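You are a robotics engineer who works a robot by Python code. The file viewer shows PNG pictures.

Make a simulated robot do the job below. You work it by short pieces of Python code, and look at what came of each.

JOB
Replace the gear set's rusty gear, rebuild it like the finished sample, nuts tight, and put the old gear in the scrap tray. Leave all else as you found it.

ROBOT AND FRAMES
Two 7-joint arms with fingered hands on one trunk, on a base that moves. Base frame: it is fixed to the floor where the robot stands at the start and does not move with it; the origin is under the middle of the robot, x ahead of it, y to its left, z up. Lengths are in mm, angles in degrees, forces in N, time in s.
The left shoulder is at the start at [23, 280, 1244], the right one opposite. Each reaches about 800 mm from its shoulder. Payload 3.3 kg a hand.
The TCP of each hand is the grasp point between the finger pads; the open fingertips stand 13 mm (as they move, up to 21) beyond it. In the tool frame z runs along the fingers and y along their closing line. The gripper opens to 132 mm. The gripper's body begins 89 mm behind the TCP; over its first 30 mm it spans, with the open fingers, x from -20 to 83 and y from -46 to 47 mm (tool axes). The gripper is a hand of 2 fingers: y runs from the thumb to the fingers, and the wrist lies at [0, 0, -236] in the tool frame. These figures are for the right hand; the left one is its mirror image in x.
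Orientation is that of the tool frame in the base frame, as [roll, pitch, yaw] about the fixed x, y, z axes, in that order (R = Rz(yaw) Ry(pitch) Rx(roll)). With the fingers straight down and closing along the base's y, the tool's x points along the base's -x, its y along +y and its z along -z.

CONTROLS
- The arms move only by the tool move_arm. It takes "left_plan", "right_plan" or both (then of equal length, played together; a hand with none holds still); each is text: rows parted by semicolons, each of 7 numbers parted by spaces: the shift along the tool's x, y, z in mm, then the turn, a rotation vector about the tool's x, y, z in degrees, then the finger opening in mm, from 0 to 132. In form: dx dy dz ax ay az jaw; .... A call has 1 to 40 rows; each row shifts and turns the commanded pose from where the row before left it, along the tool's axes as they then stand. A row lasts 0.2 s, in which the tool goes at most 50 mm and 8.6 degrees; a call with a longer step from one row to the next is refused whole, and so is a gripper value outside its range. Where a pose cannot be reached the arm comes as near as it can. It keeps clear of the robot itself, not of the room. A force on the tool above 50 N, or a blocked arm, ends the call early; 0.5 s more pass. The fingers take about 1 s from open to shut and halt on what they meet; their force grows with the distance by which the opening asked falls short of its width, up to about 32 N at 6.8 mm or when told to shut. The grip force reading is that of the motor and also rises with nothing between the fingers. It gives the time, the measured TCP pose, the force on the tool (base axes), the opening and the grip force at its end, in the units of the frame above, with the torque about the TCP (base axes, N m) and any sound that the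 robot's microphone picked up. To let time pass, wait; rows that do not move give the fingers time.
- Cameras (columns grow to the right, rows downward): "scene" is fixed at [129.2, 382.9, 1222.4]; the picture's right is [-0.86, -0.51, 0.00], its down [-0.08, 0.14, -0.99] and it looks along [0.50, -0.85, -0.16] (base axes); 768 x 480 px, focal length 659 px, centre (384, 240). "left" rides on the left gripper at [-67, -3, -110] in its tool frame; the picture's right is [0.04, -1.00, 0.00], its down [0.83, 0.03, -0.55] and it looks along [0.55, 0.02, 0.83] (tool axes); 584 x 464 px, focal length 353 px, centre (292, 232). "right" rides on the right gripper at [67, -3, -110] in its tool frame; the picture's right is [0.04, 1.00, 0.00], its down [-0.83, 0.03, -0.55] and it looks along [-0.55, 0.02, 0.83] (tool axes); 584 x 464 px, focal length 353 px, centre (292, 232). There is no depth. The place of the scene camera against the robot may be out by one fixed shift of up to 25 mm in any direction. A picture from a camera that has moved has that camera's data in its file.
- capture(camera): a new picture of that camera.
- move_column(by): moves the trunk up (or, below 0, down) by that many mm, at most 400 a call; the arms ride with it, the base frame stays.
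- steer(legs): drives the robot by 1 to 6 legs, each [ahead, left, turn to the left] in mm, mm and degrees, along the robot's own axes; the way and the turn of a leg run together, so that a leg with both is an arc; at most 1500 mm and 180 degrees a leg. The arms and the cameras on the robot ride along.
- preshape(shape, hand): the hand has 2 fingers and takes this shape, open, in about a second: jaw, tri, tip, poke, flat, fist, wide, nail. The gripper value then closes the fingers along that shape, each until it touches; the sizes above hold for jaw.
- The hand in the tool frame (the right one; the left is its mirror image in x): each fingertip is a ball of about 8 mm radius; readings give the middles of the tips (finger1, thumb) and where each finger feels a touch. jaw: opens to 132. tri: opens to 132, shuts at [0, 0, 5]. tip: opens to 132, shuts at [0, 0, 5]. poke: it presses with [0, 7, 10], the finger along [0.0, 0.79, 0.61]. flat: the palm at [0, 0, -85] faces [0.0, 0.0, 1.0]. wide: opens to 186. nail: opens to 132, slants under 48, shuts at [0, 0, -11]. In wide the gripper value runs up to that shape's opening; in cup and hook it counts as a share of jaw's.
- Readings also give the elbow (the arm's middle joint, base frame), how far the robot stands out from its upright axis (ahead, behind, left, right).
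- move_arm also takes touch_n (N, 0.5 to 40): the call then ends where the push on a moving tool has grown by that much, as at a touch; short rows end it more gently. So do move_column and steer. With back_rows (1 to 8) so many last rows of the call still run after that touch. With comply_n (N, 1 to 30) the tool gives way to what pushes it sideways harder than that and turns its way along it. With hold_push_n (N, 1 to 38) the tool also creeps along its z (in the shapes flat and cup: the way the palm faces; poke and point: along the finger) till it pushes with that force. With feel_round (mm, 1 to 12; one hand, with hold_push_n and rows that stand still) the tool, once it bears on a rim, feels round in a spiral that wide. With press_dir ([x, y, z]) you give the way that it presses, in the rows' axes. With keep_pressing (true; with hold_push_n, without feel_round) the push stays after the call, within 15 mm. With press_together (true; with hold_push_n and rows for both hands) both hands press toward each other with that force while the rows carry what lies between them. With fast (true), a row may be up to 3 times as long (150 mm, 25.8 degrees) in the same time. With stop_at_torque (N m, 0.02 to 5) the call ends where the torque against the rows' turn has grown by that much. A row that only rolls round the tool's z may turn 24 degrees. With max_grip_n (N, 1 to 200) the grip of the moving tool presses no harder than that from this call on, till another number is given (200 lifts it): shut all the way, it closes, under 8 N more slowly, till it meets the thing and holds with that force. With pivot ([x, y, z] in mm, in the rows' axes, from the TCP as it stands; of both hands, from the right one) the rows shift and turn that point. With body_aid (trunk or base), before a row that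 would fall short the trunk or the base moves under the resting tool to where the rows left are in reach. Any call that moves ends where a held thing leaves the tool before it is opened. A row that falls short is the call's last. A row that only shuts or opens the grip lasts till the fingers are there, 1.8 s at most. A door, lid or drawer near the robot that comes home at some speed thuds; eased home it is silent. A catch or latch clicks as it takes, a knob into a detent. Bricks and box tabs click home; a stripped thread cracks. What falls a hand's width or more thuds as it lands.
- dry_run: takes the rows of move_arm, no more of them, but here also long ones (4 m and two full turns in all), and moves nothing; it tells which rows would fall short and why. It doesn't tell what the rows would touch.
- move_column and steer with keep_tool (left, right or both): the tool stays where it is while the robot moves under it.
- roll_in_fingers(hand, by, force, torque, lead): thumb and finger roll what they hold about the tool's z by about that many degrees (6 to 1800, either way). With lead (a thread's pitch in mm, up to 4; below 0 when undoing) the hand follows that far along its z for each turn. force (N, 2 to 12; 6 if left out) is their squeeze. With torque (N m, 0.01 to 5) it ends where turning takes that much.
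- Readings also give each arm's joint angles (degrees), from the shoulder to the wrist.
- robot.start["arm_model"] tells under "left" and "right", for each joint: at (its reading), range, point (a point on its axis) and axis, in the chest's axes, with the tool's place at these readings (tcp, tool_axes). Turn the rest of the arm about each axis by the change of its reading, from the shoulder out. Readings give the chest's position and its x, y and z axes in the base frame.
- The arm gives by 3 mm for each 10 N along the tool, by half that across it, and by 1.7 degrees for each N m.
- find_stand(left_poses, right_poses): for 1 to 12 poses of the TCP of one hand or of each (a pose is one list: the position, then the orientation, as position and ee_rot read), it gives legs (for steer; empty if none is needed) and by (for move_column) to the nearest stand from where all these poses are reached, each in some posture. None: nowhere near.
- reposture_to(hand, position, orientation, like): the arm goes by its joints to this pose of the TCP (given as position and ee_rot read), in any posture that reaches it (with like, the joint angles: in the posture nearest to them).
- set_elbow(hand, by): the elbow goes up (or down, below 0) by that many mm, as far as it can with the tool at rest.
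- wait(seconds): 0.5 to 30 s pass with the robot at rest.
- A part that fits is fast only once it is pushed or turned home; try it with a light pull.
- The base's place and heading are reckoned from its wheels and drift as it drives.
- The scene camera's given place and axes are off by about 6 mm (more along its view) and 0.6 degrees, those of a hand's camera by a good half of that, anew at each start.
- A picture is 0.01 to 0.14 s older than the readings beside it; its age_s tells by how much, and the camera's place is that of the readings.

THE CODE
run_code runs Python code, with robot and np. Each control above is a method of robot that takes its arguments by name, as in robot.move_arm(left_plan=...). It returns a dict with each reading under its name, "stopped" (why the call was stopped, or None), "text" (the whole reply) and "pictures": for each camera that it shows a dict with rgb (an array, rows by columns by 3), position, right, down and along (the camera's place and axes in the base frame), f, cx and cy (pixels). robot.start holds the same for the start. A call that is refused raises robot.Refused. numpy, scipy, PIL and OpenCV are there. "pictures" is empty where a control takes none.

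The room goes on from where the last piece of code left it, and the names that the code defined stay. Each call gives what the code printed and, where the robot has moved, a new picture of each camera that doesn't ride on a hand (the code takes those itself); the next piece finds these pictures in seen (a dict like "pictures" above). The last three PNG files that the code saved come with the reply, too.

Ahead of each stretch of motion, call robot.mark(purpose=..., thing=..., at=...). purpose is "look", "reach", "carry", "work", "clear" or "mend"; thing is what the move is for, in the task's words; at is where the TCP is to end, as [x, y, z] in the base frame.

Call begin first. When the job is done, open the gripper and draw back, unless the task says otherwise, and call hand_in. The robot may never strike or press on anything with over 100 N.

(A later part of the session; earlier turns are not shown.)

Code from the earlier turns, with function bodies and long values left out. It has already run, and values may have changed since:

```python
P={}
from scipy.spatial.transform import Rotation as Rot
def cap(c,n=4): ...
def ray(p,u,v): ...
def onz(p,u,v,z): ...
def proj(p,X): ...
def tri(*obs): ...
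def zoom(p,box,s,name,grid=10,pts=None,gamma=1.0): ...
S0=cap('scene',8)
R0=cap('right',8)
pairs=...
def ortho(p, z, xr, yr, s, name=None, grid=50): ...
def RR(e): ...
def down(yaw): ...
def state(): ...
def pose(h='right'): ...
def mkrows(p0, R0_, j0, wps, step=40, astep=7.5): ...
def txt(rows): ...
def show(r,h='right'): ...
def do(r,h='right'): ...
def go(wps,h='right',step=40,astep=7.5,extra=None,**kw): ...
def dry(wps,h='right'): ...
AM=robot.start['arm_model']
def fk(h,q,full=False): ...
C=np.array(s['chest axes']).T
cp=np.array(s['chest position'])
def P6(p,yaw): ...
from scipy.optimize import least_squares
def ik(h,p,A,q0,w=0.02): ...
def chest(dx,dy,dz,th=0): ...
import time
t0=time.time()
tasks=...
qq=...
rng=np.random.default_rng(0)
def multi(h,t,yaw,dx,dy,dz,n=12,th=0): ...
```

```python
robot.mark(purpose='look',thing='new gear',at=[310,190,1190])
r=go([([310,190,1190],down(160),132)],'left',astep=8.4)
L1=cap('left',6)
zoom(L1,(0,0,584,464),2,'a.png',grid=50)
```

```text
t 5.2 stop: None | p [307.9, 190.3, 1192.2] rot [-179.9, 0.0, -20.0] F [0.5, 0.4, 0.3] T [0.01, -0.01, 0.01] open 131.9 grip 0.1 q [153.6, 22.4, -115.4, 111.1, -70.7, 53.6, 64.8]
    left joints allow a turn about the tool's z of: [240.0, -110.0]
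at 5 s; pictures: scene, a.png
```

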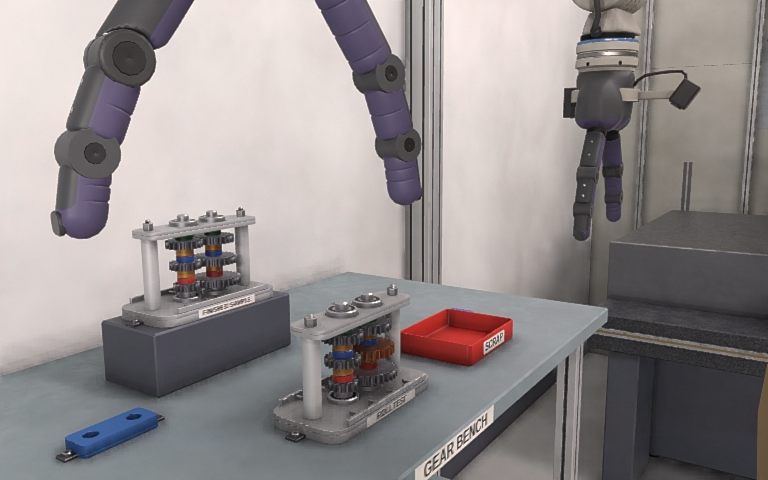

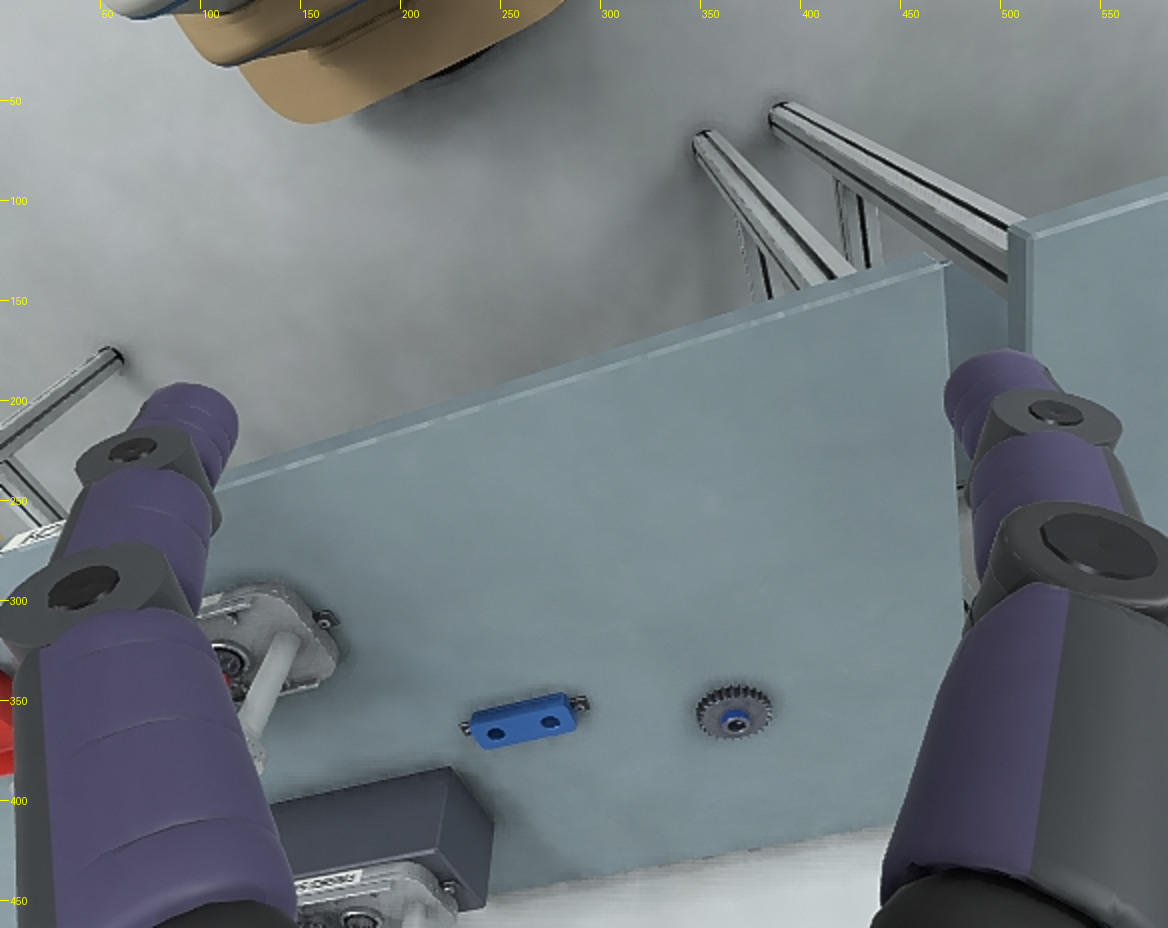

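```python
zoom(L1,(340,332,396,380),18,'a.png',grid=5)
zoom(L1,(220,335,305,385),12,'b.png',grid=5)
zoom(L1,(95,280,185,395),9,'c.png',grid=5)
print(tri((L1,275,360.7),(R0,439.5,391.5)),tri((L1,248,367),(R0,407.7,389.7)))
print(tri((L1,162,310.5),(R0,382,307.5)))
print(onz(L1,367,358,885))
```

```text
(array([761.1, -31. , 880.6]), [0.5, 0.5]) (array([758. , -86.3, 881. ]), [0.8, 0.8])
(array([ 574.2, -161.2,  871.6]), [0.2, 0.2])
[813.9 133.  885. ]
at 5 s; pictures: a.png, b.png, c.png
```

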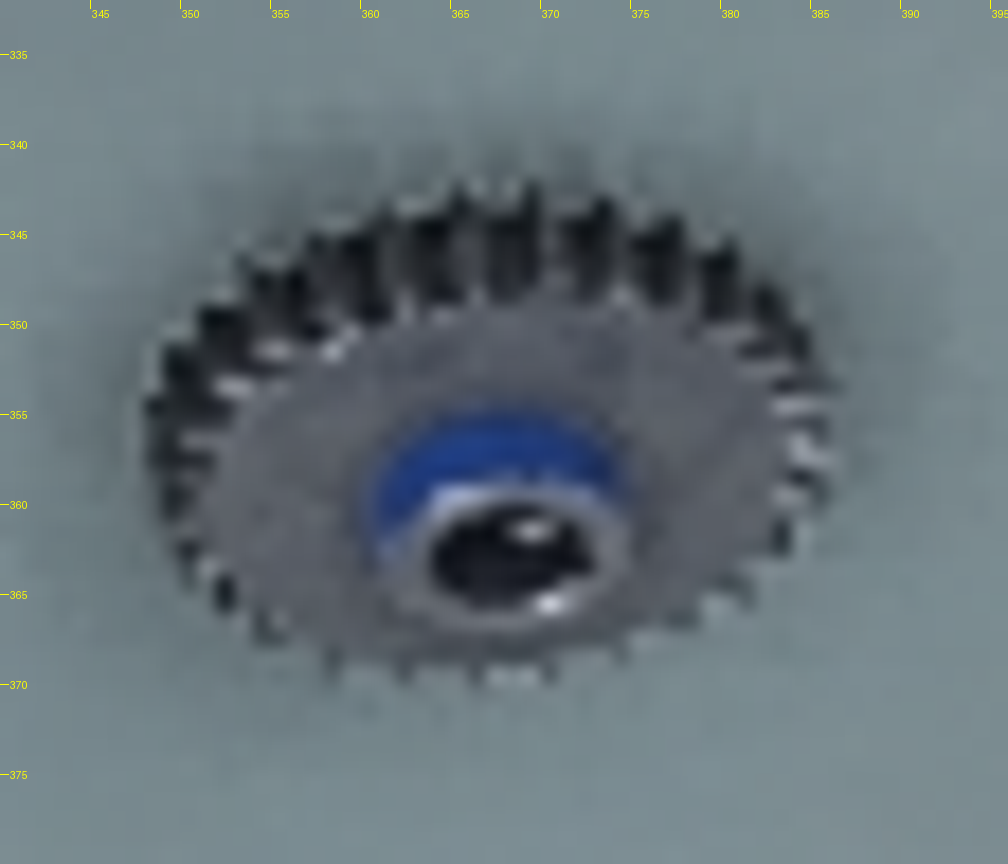

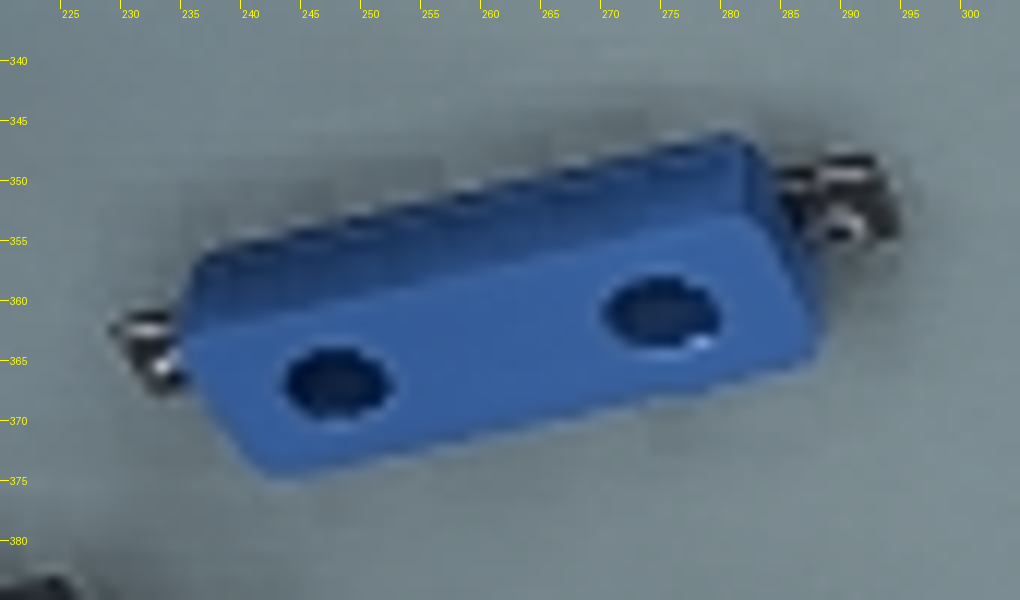

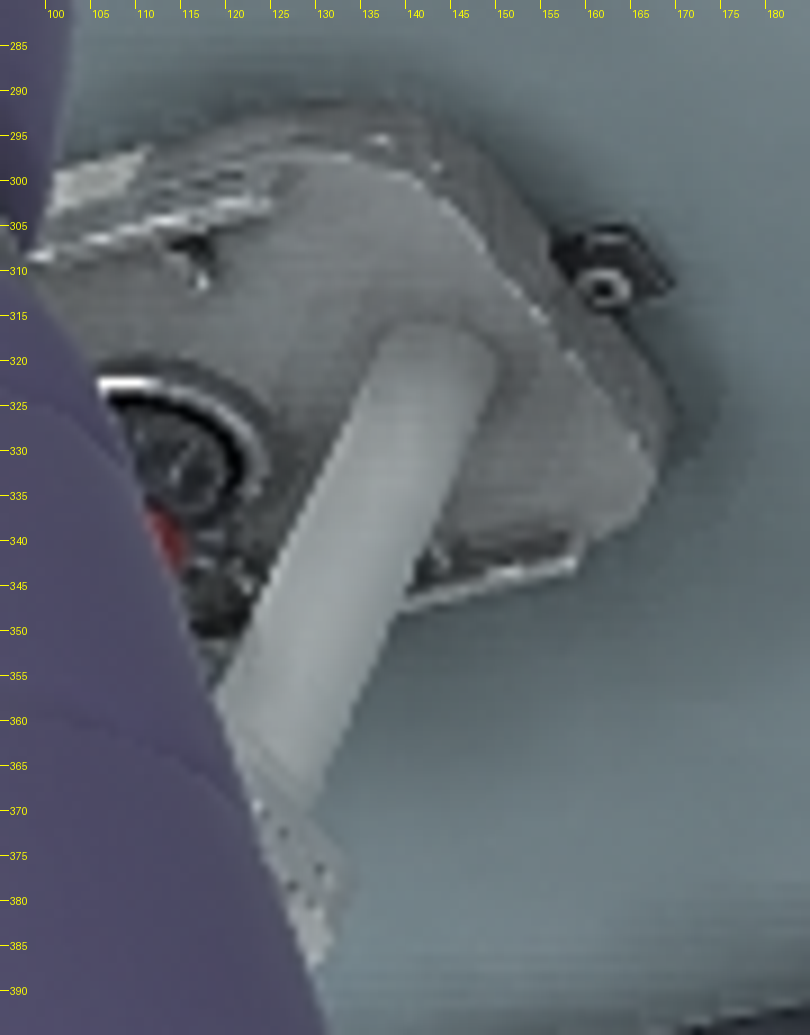

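```python
L0=P['left']
zoom(L1,(30,0,300,80),5,'a.png')
zoom(L0,(180,20,380,260),4,'b.png')
K=np.array([(761.1,-31,880.6),(758,-86.3,881),(574.2,-161.2,871.6)]);uv=np.array([(90,434.5),(133.5,416.5),(295.3,433)])
print(proj(S0,K)-uv)
for dz in [0]:
    def f(sh):
        p=dict(S0);p['position']=S0['position']+sh
        return np.r_[(proj(p,K)-uv).ravel(),sh*0.03]
    sh=least_squares(f,np.zeros(3)).x;print(sh,f(sh))
S0c=dict(S0);S0c['position']=S0['position']+sh
for k,(a,b) in pairs.items(): print(k,tri((S0c,*a),(R0,*b)))
print('new gear',onz(L1,367.5,358.5,877),'bench edge',onz(L1,115,243,865),onz(L1,470,131,865))
```

```text
[[-8.4 14.8]
 [-7.6 13.9]
 [-4.5 16.8]]
[ -5.3  15.3 -10.8] [ 0.2 -0.9 -0.3 -0.6  0.   1.5 -0.2  0.5 -0.3]
studL (array([ 573. , -194.4, 1003.7]), [1.6, 1.6])
studR (array([ 562. , -366.3, 1004.6]), [3.7, 3.7])
shaftL (array([ 570.7, -253.6, 1005.2]), [1.4, 1.4])
shaftR (array([ 567. , -307.4, 1005.1]), [1.7, 1.7])
clampL (array([ 574. , -161.5,  872.9]), [0.6, 0.6])
new gear [826.7 131.8 877. ] bench edge [ 429.4 -150.7  865. ] [457.3 369.  865. ]
at 5 s; pictures: a.png, b.png
```

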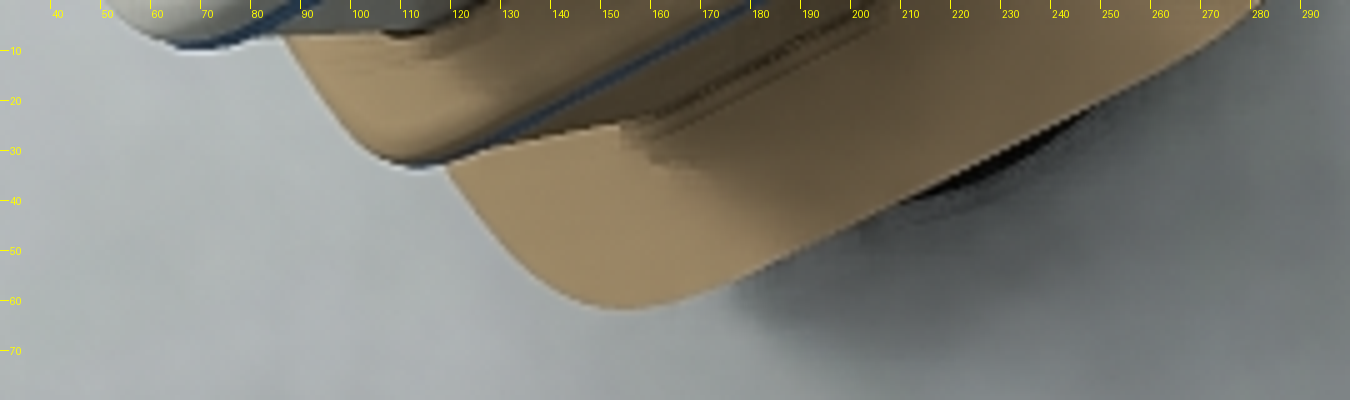

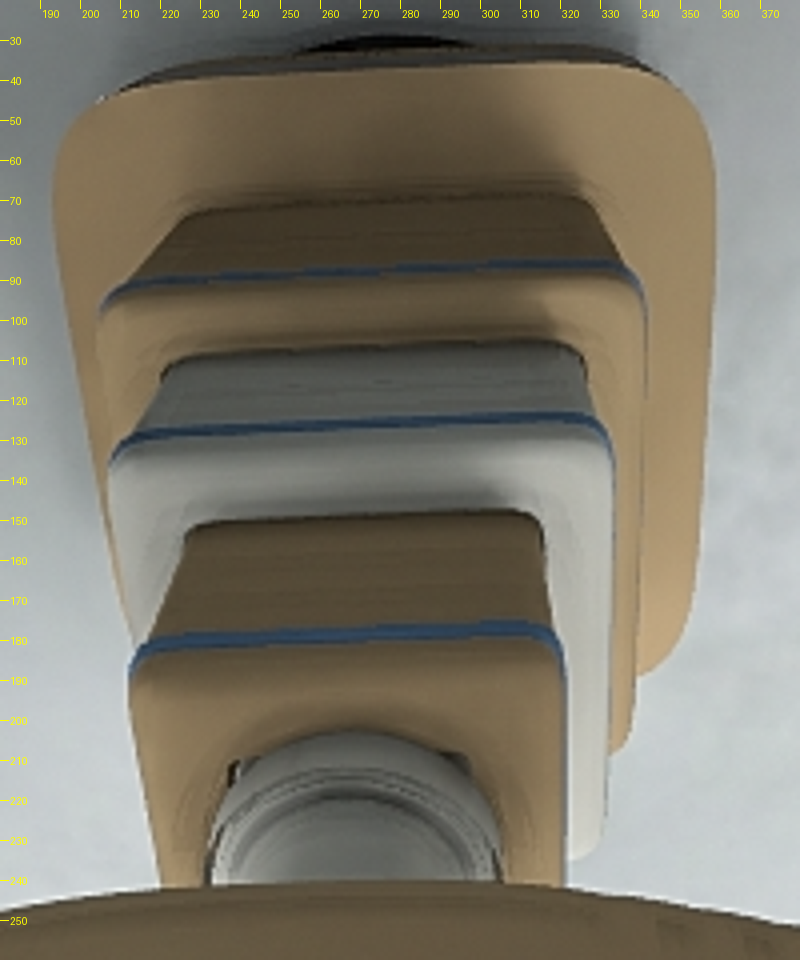

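```python
qm=np.array([115,30,-120,95,-65,15,0.])
def marg(h,t,yaw,st,q0=qm,R=None):
    Cc,c=chest(*st)
    Rm=(down(yaw) if R is None else R).as_matrix()
    q,e,m=ik(h,Cc.T@(np.array(t)-c),Cc.T@Rm,q0)
    return q,e,m
t0=time.time()
for dz in [0,-80]:
  for th in [0,-12,-24]:
    for dy in [-100,-160,-220]:
        dx=429+0.054*(dy+150)-95*(np.cos(np.radians(th+3))+0.7*abs(np.sin(np.radians(th+3))))-35
        st=(dx,dy,dz,th);o=[]
        for h,t,yw in [('left',(827,132,872),86),('left',(567,-307,935),86),('left',(567,-307,1050),86),('right',(573,-194,1060),86),('right',(567,-307,935),86),('right',(545,-535,900),86)]:
            q,e,m=marg(h,t,yw,st);o.append(f'{e:.0f}/{m:.0f}')
        print(np.round(st),o)
print(time.time()-t0)
```

```text
[ 298. -100.    0.    0.] ['0/7', '103/0', '97/0', '0/23', '0/9', '0/5']
[ 295. -160.    0.    0.] ['0/7', '61/0', '54/0', '0/20', '0/16', '0/10']
[ 292. -220.    0.    0.] ['1/0', '18/0', '13/0', '0/8', '0/24', '0/6']
[ 292. -100.    0.  -12.] ['0/18', '61/0', '57/0', '0/19', '0/23', '0/15']
[ 289. -160.    0.  -12.] ['0/17', '18/0', '15/0', '0/8', '0/23', '0/17']
[ 286. -220.    0.  -12.] ['0/16', '0/5', '0/8', '12/0', '0/15', '0/19']
[ 284. -100.    0.  -24.] ['0/16', '15/0', '14/0', '0/6', '0/23', '0/19']
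[ 281. -160.    0.  -24.] ['0/15', '0/7', '0/9', '14/0', '0/13', '0/20']
[ 278. -220.    0.  -24.] ['0/14', '0/17', '0/20', '52/0', '0/2', '0/21']
[ 298. -100.  -80.    0.] ['0/9', '100/0', '91/0', '0/22', '0/6', '0/0']
[ 295. -160.  -80.    0.] ['0/8', '57/0', '49/0', '0/22', '0/13', '0/4']
[ 292. -220.  -80.    0.] ['0/0', '15/0', '9/0', '0/9', '0/23', '0/0']
[ 292. -100.  -80.  -12.] ['0/16', '58/0', '55/0', '0/20', '0/23', '0/11']
[ 289. -160.  -80.  -12.] ['0/14', '16/0', '14/0', '0/9', '0/24', '0/14']
[ 286. -220.  -80.  -12.] ['0/13', '0/7', '0/9', '9/0', '0/17', '0/18']
[ 284. -100.  -80.  -24.] ['0/12', '14/0', '17/0', '0/7', '0/24', '0/17']
[ 281. -160.  -80.  -24.] ['0/9', '0/8', '0/9', '11/0', '0/15', '0/19']
[ 278. -220.  -80.  -24.] ['0/6', '0/19', '0/21', '46/0', '0/4', '0/21']
3.5702567100524902
at 5 s; pictures: none, as the robot has not moved
```

```python
TL=[(827,132,872),(567,-307,935),(567,-307,1050),(573,-194,1050),(600,-60,872),(560,60,872),(680,40,872)]
TR=[(562,-366,1050),(567,-307,935),(567,-307,1050),(545,-535,880),(545,-535,1000),(470,-430,872),(670,-440,872)]
for st in [(286,-245,0,-12),(286,-245,70,-12),(286,-245,140,-12),(275,-245,70,-12),(275,-235,70,-15)]:
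    o=[]
    for h,T in [('left',TL),('right',TR)]:
        for t in T:
            q,e,m=marg(h,t,86,st);o.append(f'{e:.0f}/{m:.0f}')
            if t==(567,-307,935): print('   ',h,q)
        o.append('|')
    print(st,' '.join(o))
```

```text
left [ 109.6  -13.5 -111.3   98.1  -62.    14.6   29.8]
    right [ 109.7  -13.  -111.4   98.8  -61.9   14.4   13.9]
(286, -245, 0, -12) 0/16 0/9 0/13 0/19 0/13 0/2 0/16 | 0/24 0/10 0/13 0/20 0/17 0/11 0/20 |
    left [  95.4  -14.6 -113.8   91.2  -65.     3.9   23.7]
    right [  95.5  -14.1 -113.9   91.9  -64.8    3.7    7.8]
(286, -245, 70, -12) 0/21 0/8 0/11 0/18 0/20 0/14 0/20 | 0/22 0/9 0/11 0/21 0/20 0/20 0/19 |
    left [  79.9  -14.5 -113.6   79.3  -67.7   -6.7   12.8]
    right [  80.1  -14.  -113.8   80.2  -67.5   -6.8   -3. ]
(286, -245, 140, -12) 0/8 0/8 0/9 0/22 0/22 0/28 0/25 | 0/20 0/9 0/9 0/22 0/20 0/20 0/20 |
    left [  95.3  -14.  -114.1   89.2  -64.9    4.7   21.3]
    right [  95.3  -14.3 -114.    88.8  -65.     4.8    5.2]
(275, -245, 70, -12) 0/24 0/9 0/11 0/20 0/20 0/16 0/20 | 0/22 0/9 0/11 0/21 0/20 0/20 0/19 |
    left [  95.5  -12.8 -114.3   90.2  -64.6    4.5   24.1]
    right [  95.   -15.4 -113.9   86.7  -65.3    5.4    1.4]
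(275, -235, 70, -15) 0/20 0/10 0/12 0/19 0/20 0/13 0/20 | 0/20 0/8 0/10 0/21 0/20 0/20 0/18 |
at 5 s; pictures: none, as the robot has not moved
```

```python
robot.mark(purpose='reach',thing='gear set',at=[620,-123,1262])
r=do(robot.move_column(by=70),'left')
R1=cap('right',4);L2=cap('left',4)
r=do(robot.steer(legs=[[305,-213,-12]]),'left');show(r,'right')
print(r['robot x, y, heading'],r['chest position'],r['chest axes'])
L3=cap('left',6);R3=cap('right',6)
zoom(L3,(0,0,584,464),2,'a.png',grid=50);zoom(R3,(0,0,584,464),2,'b.png',grid=50)
```

```text
t 6.6 stop: None | p [308.3, 191.3, 1260.1] rot [180.0, 0.0, -20.0] F [-0.4, -0.2, -0.8] T [-0.02, 0.06, 0.01] open 131.9 grip 0.0 q [145.4, 24.0, -104.5, 109.0, -83.3, 50.0, 61.4]
t 9.4 stop: None | p [618.0, -119.6, 1263.3] rot [179.9, -0.1, -32.1] F [0.8, -1.1, -0.7] T [0.03, 0.05, -0.01] open 131.9 grip 0.0 q [145.7, 24.1, -104.4, 109.0, -83.4, 50.2, 61.3]
t 9.4 stop: None | p [487.0, -595.2, 1193.1] rot [179.9, 0.0, 167.7] F [-0.2, -0.5, -0.4] T [0.03, 0.01, -0.01] open 132.0 grip 0.0 q [-12.4, 146.4, 32.7, 131.6, -51.2, 42.7, 81.1]
[279.2, -245.4, -12.1] [282.1, -245.3, 1313.8] [[0.9778, -0.2096, -0.0073], [0.2096, 0.9778, 0.0], [0.0071, -0.0016, 1.0]]
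at 9 s; pictures: scene, a.png, b.png
```

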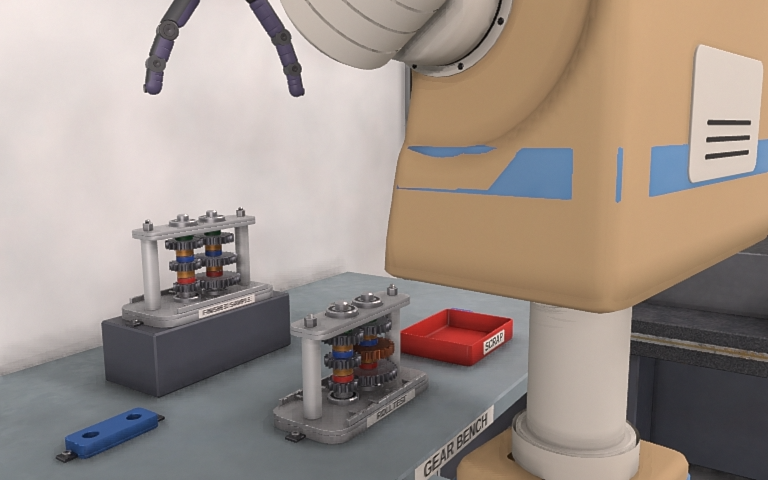

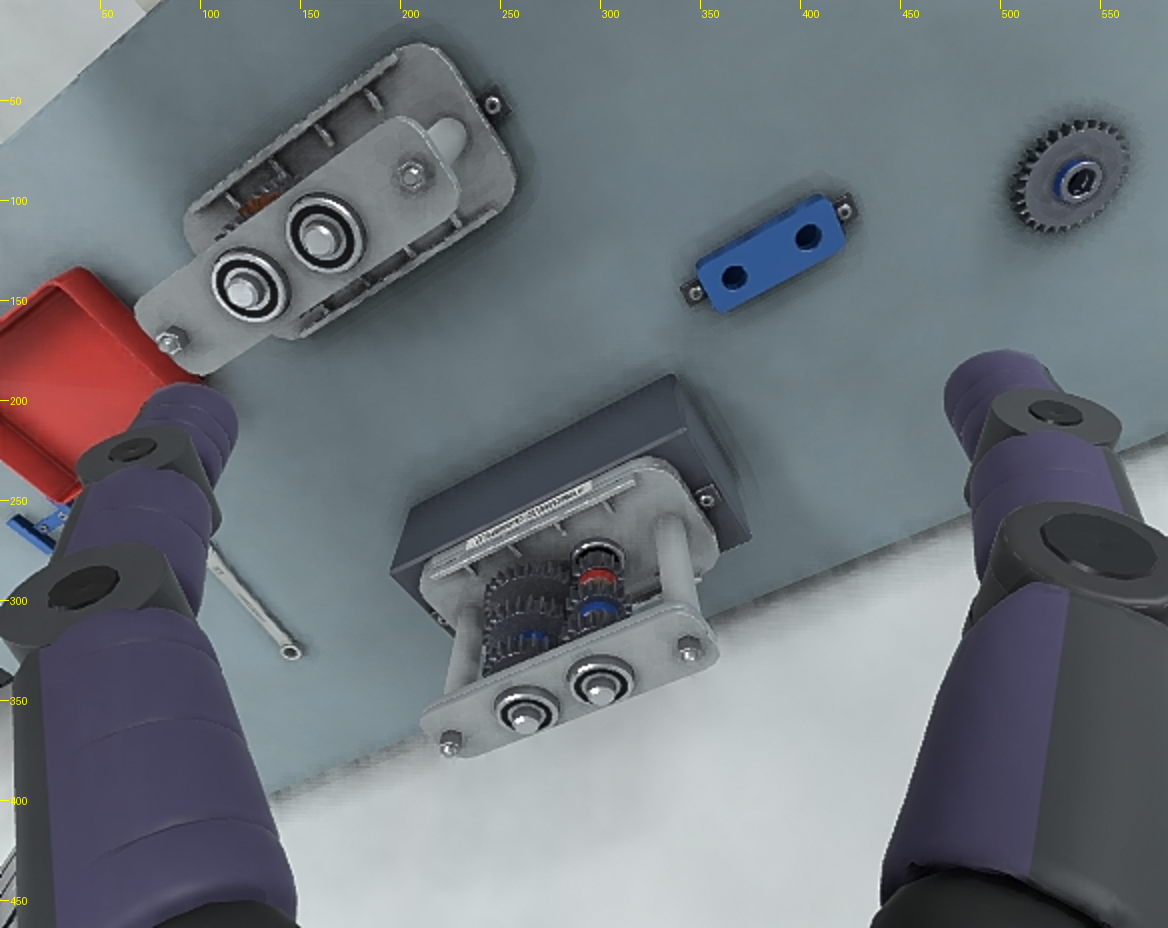

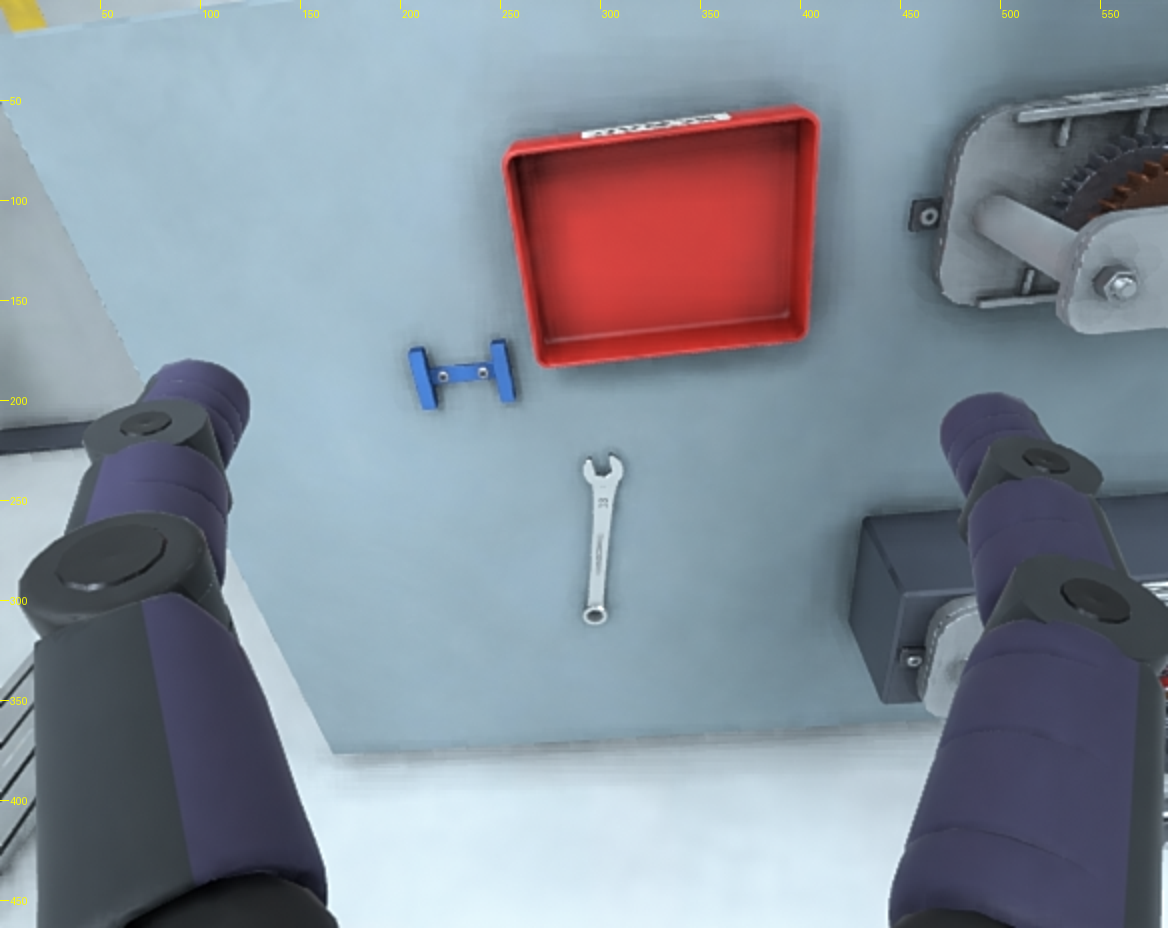

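```python
zoom(R3,(270,218,335,320),10,'a.png',grid=5)
zoom(L3,(55,15,265,195),6,'b.png')
zoom(R3,(445,35,584,175),8,'c.png')
```

```text
at 9 s; pictures: a.png, b.png, c.png
```

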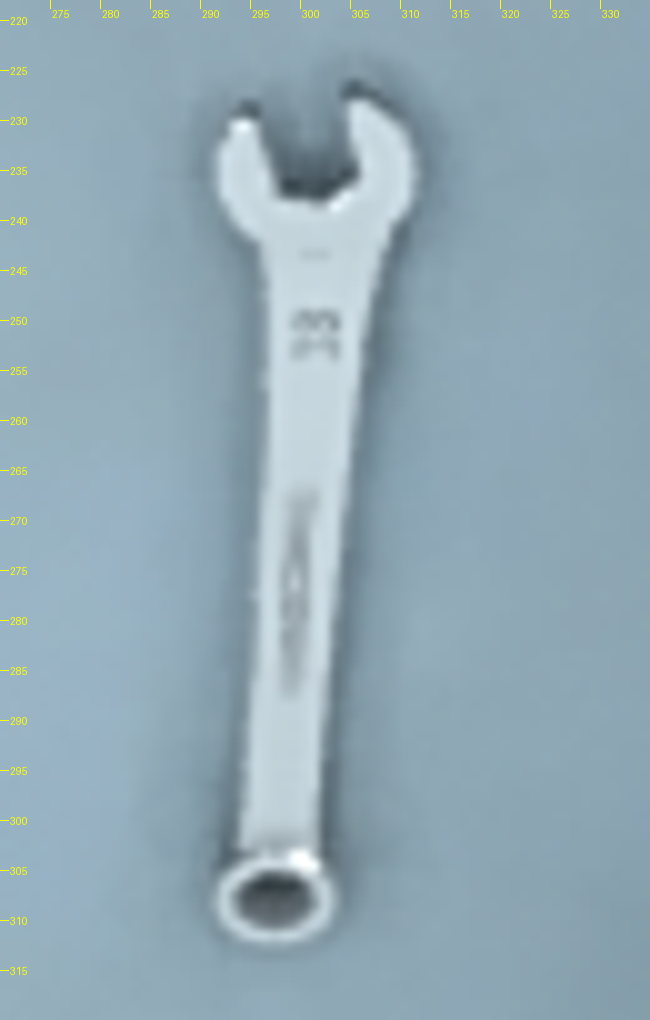

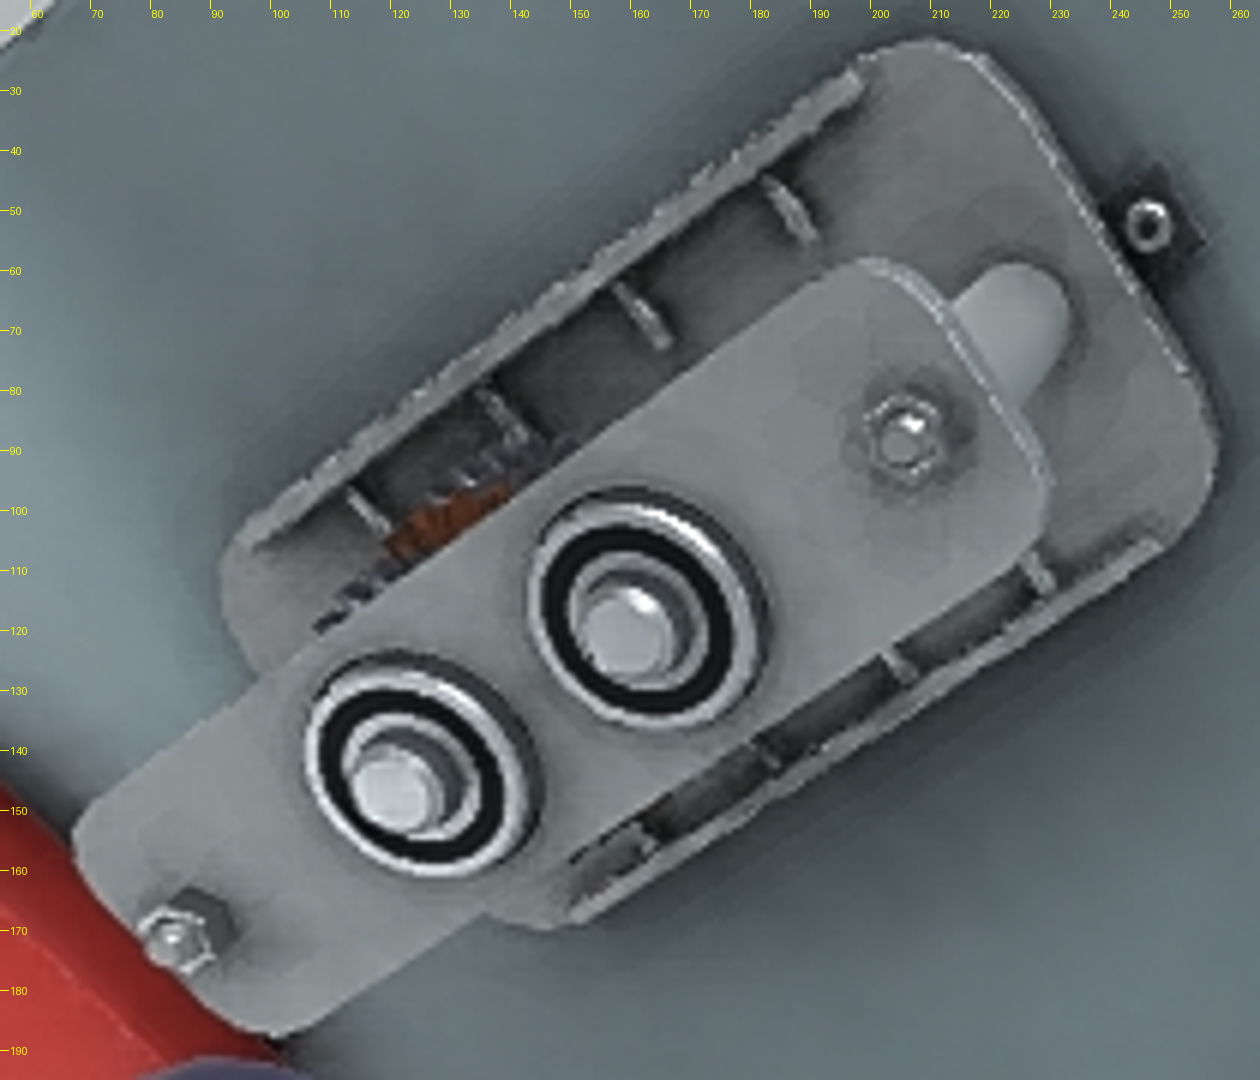

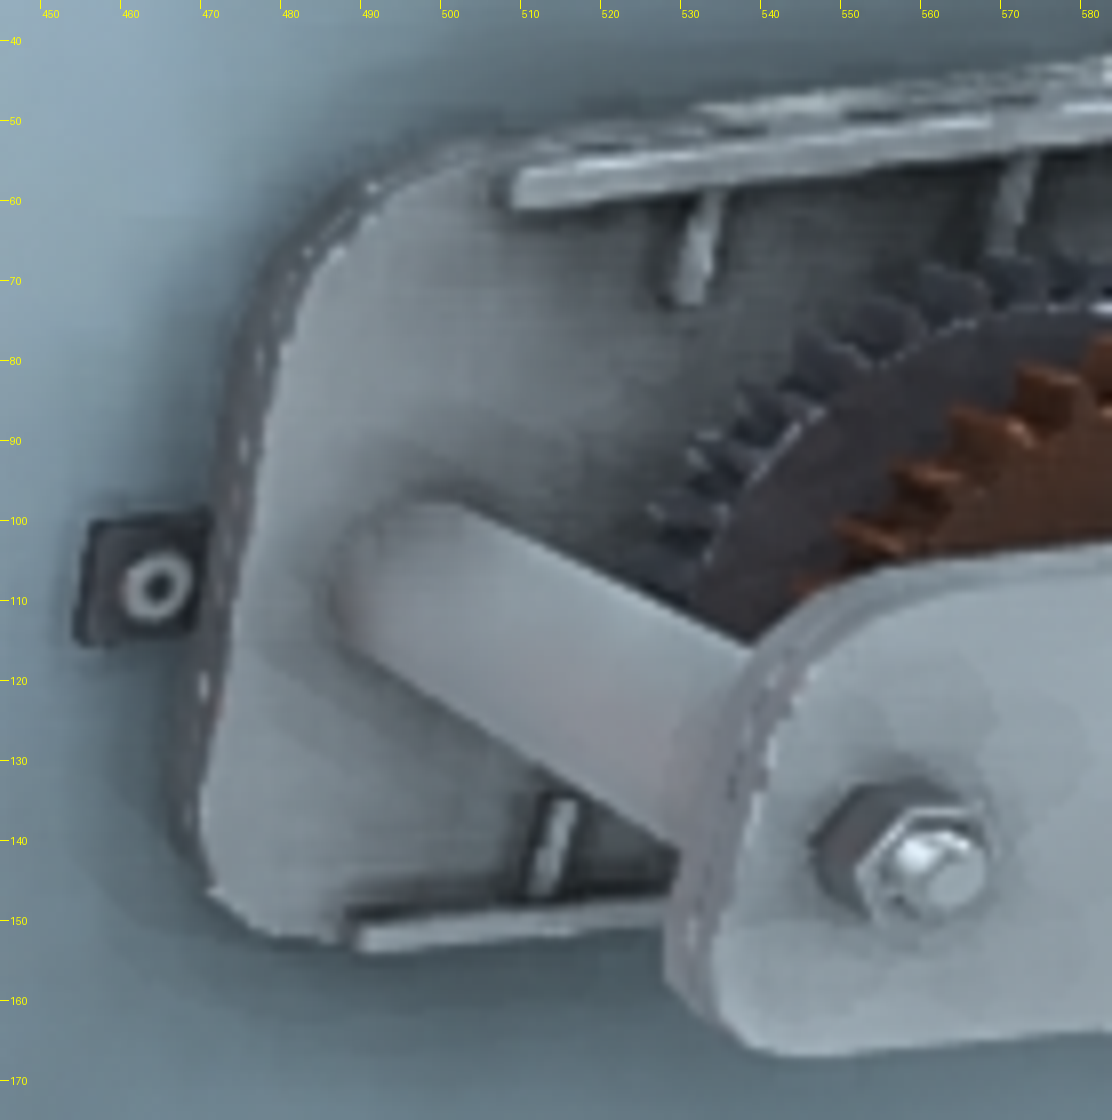

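```python
print('studR',tri((L3,83.3,172),(R3,563.3,144.3)))
print('ring',tri((L3,145.5,326.3),(R3,297.4,308)))
print('tray corner',tri((L3,40,134),(R3,408,56)))
print('sample clampR',tri((L3,220.5,310),(R3,456.5,330)))
for nm,uv,z in [('studL',(205,89.3),1004),('studR',(83.3,172),1004),('shL',(158.8,120.5),1005),('shR',(120.2,146.8),1005),('clampL',(246.4,52.2),872),('new',(541,90.5),886)]:
    print(nm,onz(L3,*uv,z))
for nm,uv in [('jaw bottom',(301.5,238.5)),('tipA',(294.3,230)),('tipB',(305.5,228)),('ring',(297.4,308)),('e1',(296.3,275)),('e2',(303.6,275)),('h1',(291.6,235)),('h2',(311.7,235)),('r1',(293.4,308)),('r2',(301.4,308))]:
    print(nm,onz(R3,*uv,870))
print('clampR',onz(R3,464.7,108.3,872))
ortho(R3,868,(420,1000),(-950,-250),1.6,'a.png')
ortho(L3,1000,(500,640),(-400,-160),6,'b.png',grid=10)
zoom(L3,(495,50,575,125),12,'c.png')
```

```text
studR (array([ 564.2, -371. , 1004.9]), [1.1, 1.1])
ring (array([ 853.1, -649.7,  877.1]), [1.2, 1.2])
tray corner (array([ 492.9, -470.1,  880.2]), [1.1, 1.1])
sample clampR (array([ 846.1, -421.9,  962.9]), [0.2, 0.2])
studL [ 575.1 -197.9 1004. ]
studR [ 563.2 -371.2 1004. ]
shL [ 570.8 -257.8 1005. ]
shR [ 567.1 -313.  1005. ]
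clampL [ 576.4 -165.   872. ]
new [829.5 126.7 886. ]
jaw bottom [ 717.2 -621.1  870. ]
tipA [ 700.5 -629.1  870. ]
tipB [ 699.8 -612.5  870. ]
ring [ 858.7 -650.3  870. ]
e1 [ 785.7 -640.2  870. ]
e2 [ 787.7 -628.7  870. ]
h1 [ 708.5 -634.5  870. ]
h2 [ 713.6 -605.3  870. ]
r1 [ 857.6 -657.1  870. ]
r2 [ 859.9 -643.6  870. ]
clampR [ 563.5 -401.3  872. ]
at 9 s; pictures: a.png, b.png, c.png
```

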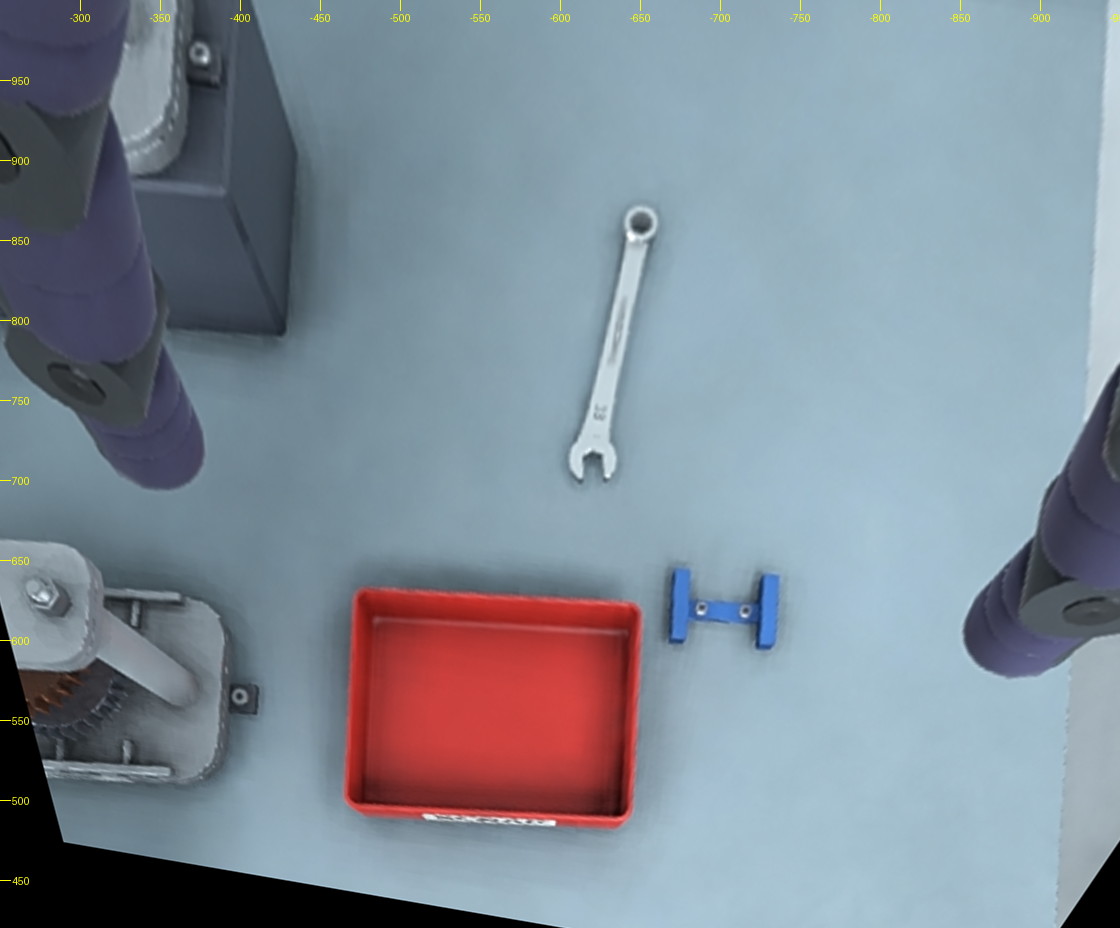

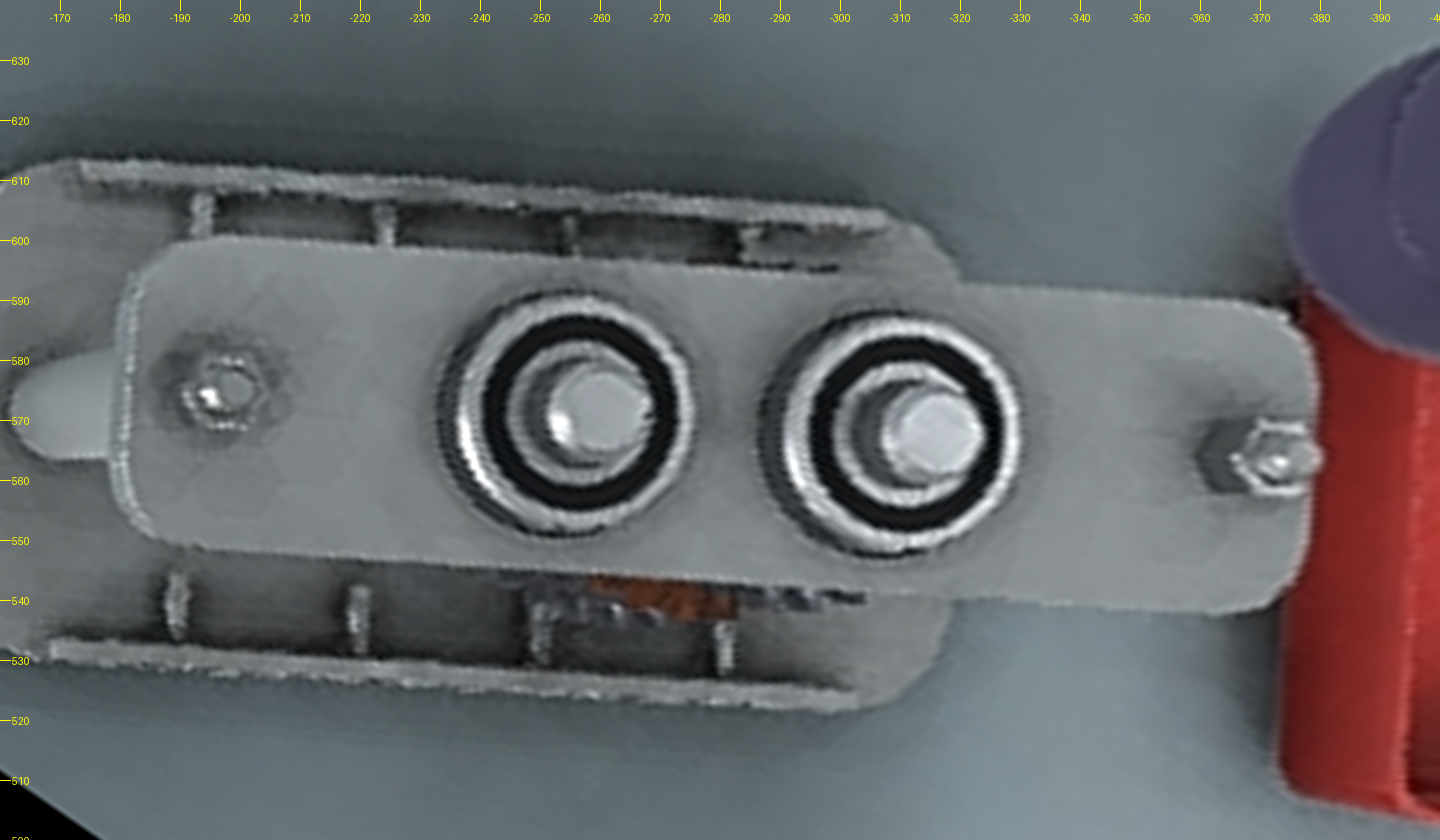

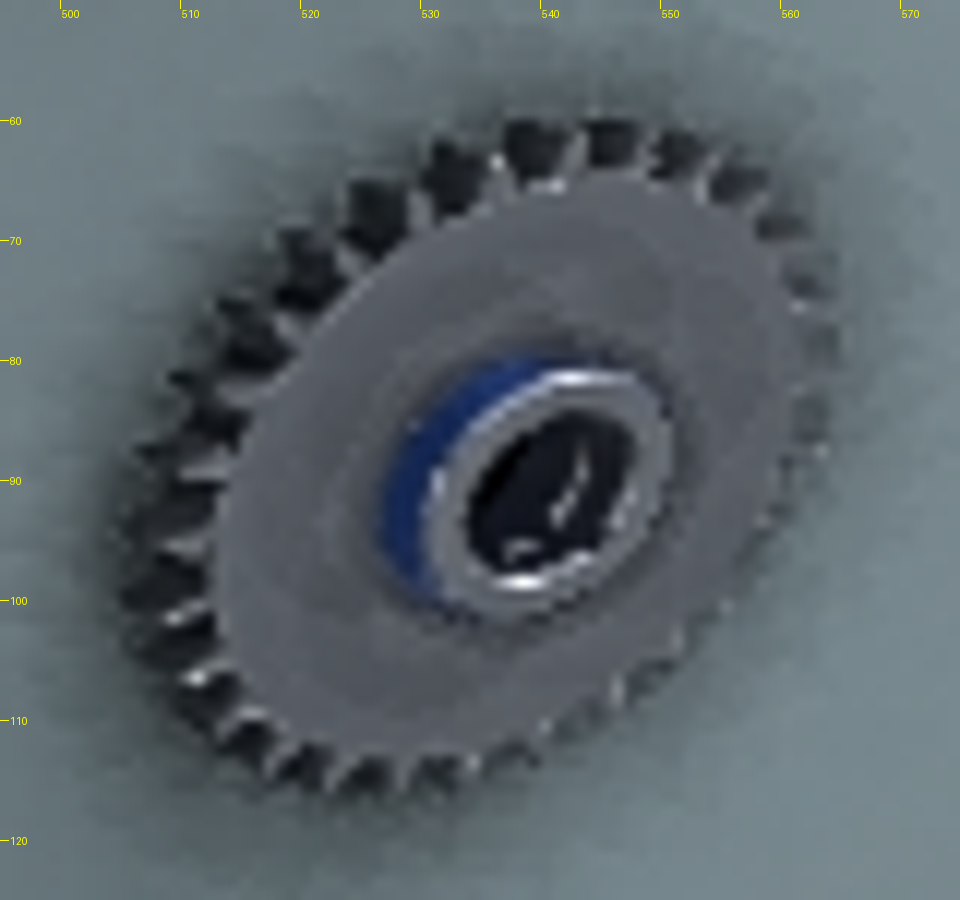

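```python
# refit the scene camera (shift + small turn) to points known in the present frame
K=np.array([(575.1,-197.9,1004),(563.6,-371.1,1004.5),(570.8,-257.8,1005),(567.1,-313,1005),(576.4,-165,872),(763.5,-35,880.6),(760.3,-90,881)])
uv=np.array([(311,315),(392.5,285),(341.7,303),(367.3,294.2),(295.3,433),(90,434.5),(133.5,416.5)])
def adj(p,x):
    q=dict(p);Rr=Rot.from_rotvec(np.radians(x[3:6]))
    q['position']=np.array(p['position'])+x[:3]
    for k in ['right','down','along']: q[k]=Rr.apply(p[k])
    return q
f=lambda x: np.r_[(proj(adj(S0,x),K)-uv).ravel(),x[:3]*0.04,x[3:]*0.8]
xs=least_squares(f,np.zeros(6)).x;print(xs,f(xs));SC=adj(S0,xs)
def zat(p,xy,r,v):
    # height at which the near side of a circle of radius r round xy shows in row v
    o=np.array(p['position'])[:2];d=o-np.array(xy);d/=np.linalg.norm(d);c=np.array(xy)+d*r
    zs=np.arange(850,1050,.1);vs=proj(p,np.c_[np.tile(c,(len(zs),1)),zs])[:,1]
    return round(zs[np.argmin(abs(vs-v))],1)
shL=(570.8,-257.8);shR=(567.1,-313)
for nm,r_,v in [('top gear top',29,336),('top gear bottom',29,345),('brass/blue',12,351.5),('blue bottom',12,358.3),('mid top',22,361.5),('mid bottom',22,369.5),('brass/red',12,376),('red bottom',12,382.5),('low gear bottom',17,393)]:
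    print('L',nm,zat(SC,shL,r_,v))
for nm,r_,v in [('top gear top',30,327),('top gear bottom',30,335.3),('brass/blue',12,340),('blue bottom',12,346),('mid top',37,351),('mid bottom',37,360),('brass/red',12,363.5),('red bottom',12,369.3),('low gear top',42,377),('low gear bottom',42,386)]:
    print('R',nm,zat(SC,shR,r_,v))
print('nut L bottom',zat(SC,(575.1,-197.9),7,327.7),'top',zat(SC,(575.1,-197.9),7,320),'bearing bottom',zat(SC,shL,20,317.7),'top',zat(SC,shL,19,313))
def tilted(yaw,tilt): return down(yaw)*Rot.from_euler('y',tilt,degrees=True)
for th in [-4,0,4,8]:
    st=(272,-243,70,th);o=[]
    for t in [(785,-634,866),(645,-198,993),(625,-150,993),(570,-258,1050),(575,-198,1050),(700,-250,870),(545,-545,880)]:
        q,e,m=marg('right',t,40,st);o.append(f'{e:.0f}/{m:.0f}')
    o.append('|')
    for t,yw,ti in [((829,127,872),180,0),((829,127,872),180,-15),((829,127,872),180,15),((567,-313,935),86,0),((567,-313,935),86,15),((567,-313,935),86,-15),((567,-313,1050),86,15),((567,-313,1050),86,-15)]:
        q,e,m=marg('left',t,yw,st,R=tilted(yw,ti));o.append(f'{e:.0f}/{m:.0f}')
    print(th,' '.join(o))
```

```text
[-0.9 15.6 -7.1  0.5 -0.2 -0.6] [-0.7  0.2 -0.2  0.3  0.4  0.1  0.7 -0.4 -0.1 -0.1  0.5  0.  -0.6 -0.
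 -0.   0.6 -0.3  0.4 -0.1 -0.4]
L top gear top 972.0
L top gear bottom 960.8
L brass/blue 946.8
L blue bottom 938.0
L mid top 937.5
L mid bottom 927.3
L brass/red 915.1
L red bottom 906.6
L low gear bottom 895.0
R top gear top 969.3
R top gear bottom 958.4
R brass/blue 946.3
R blue bottom 938.2
R mid top 940.0
R mid bottom 928.1
R brass/red 914.3
R red bottom 906.4
R low gear top 907.4
R low gear bottom 895.4
nut L bottom 991.1 top 1000.2 bearing bottom 992.1 top 997.7
-4 15/0 21/0 47/0 0/10 4/0 25/0 0/20 | 14/0 69/0 0/27 0/0 0/17 53/0 0/18 48/0
0 1/0 5/0 32/0 0/14 0/2 9/0 0/19 | 28/0 82/0 0/28 9/0 0/13 66/0 0/14 61/0
4 0/22 0/3 16/0 0/17 0/6 0/4 0/18 | 42/0 96/0 0/18 23/0 0/9 80/0 0/10 75/0
8 0/20 0/9 1/0 0/21 0/10 0/14 0/15 | 56/0 110/0 7/0 36/0 0/5 93/0 0/6 88/0
at 9 s; pictures: none, as the robot has not moved
```

```python
robot.mark(purpose='reach',thing='spanner',at=[598,-513,1193])
r=do(robot.steer(legs=[[10,2,18]]),'left');show(r,'right')
print(r['robot x, y, heading'],r['chest position'],r['chest axes'])
L4=cap('left',6);R4=cap('right',6)
zoom(L4,(0,0,584,464),2,'a.png',grid=50);zoom(R4,(0,0,584,464),2,'b.png',grid=50)
```

```text
t 11.2 stop: None | p [573.3, -19.0, 1262.7] rot [179.9, -0.1, -13.8] F [0.0, -0.4, -0.9] T [-0.01, 0.01, 0.02] open 131.9 grip 0.0 q [145.6, 24.0, -104.6, 108.8, -83.4, 50.1, 61.1]
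t 11.2 stop: None | p [598.7, -511.1, 1192.0] rot [179.8, -0.1, -173.7] F [-0.1, 0.0, 0.7] T [-0.02, -0.01, -0.02] open 132.0 grip 0.1 q [-12.6, 146.5, 32.7, 131.4, -51.2, 42.6, 81.0]
[289.9, -246.7, 6.1] [293.3, -243.2, 1312.7] [[0.994, 0.1092, -0.0081], [-0.1092, 0.994, 0.0004], [0.0081, 0.0005, 1.0]]
at 11 s; pictures: scene, a.png, b.png
```

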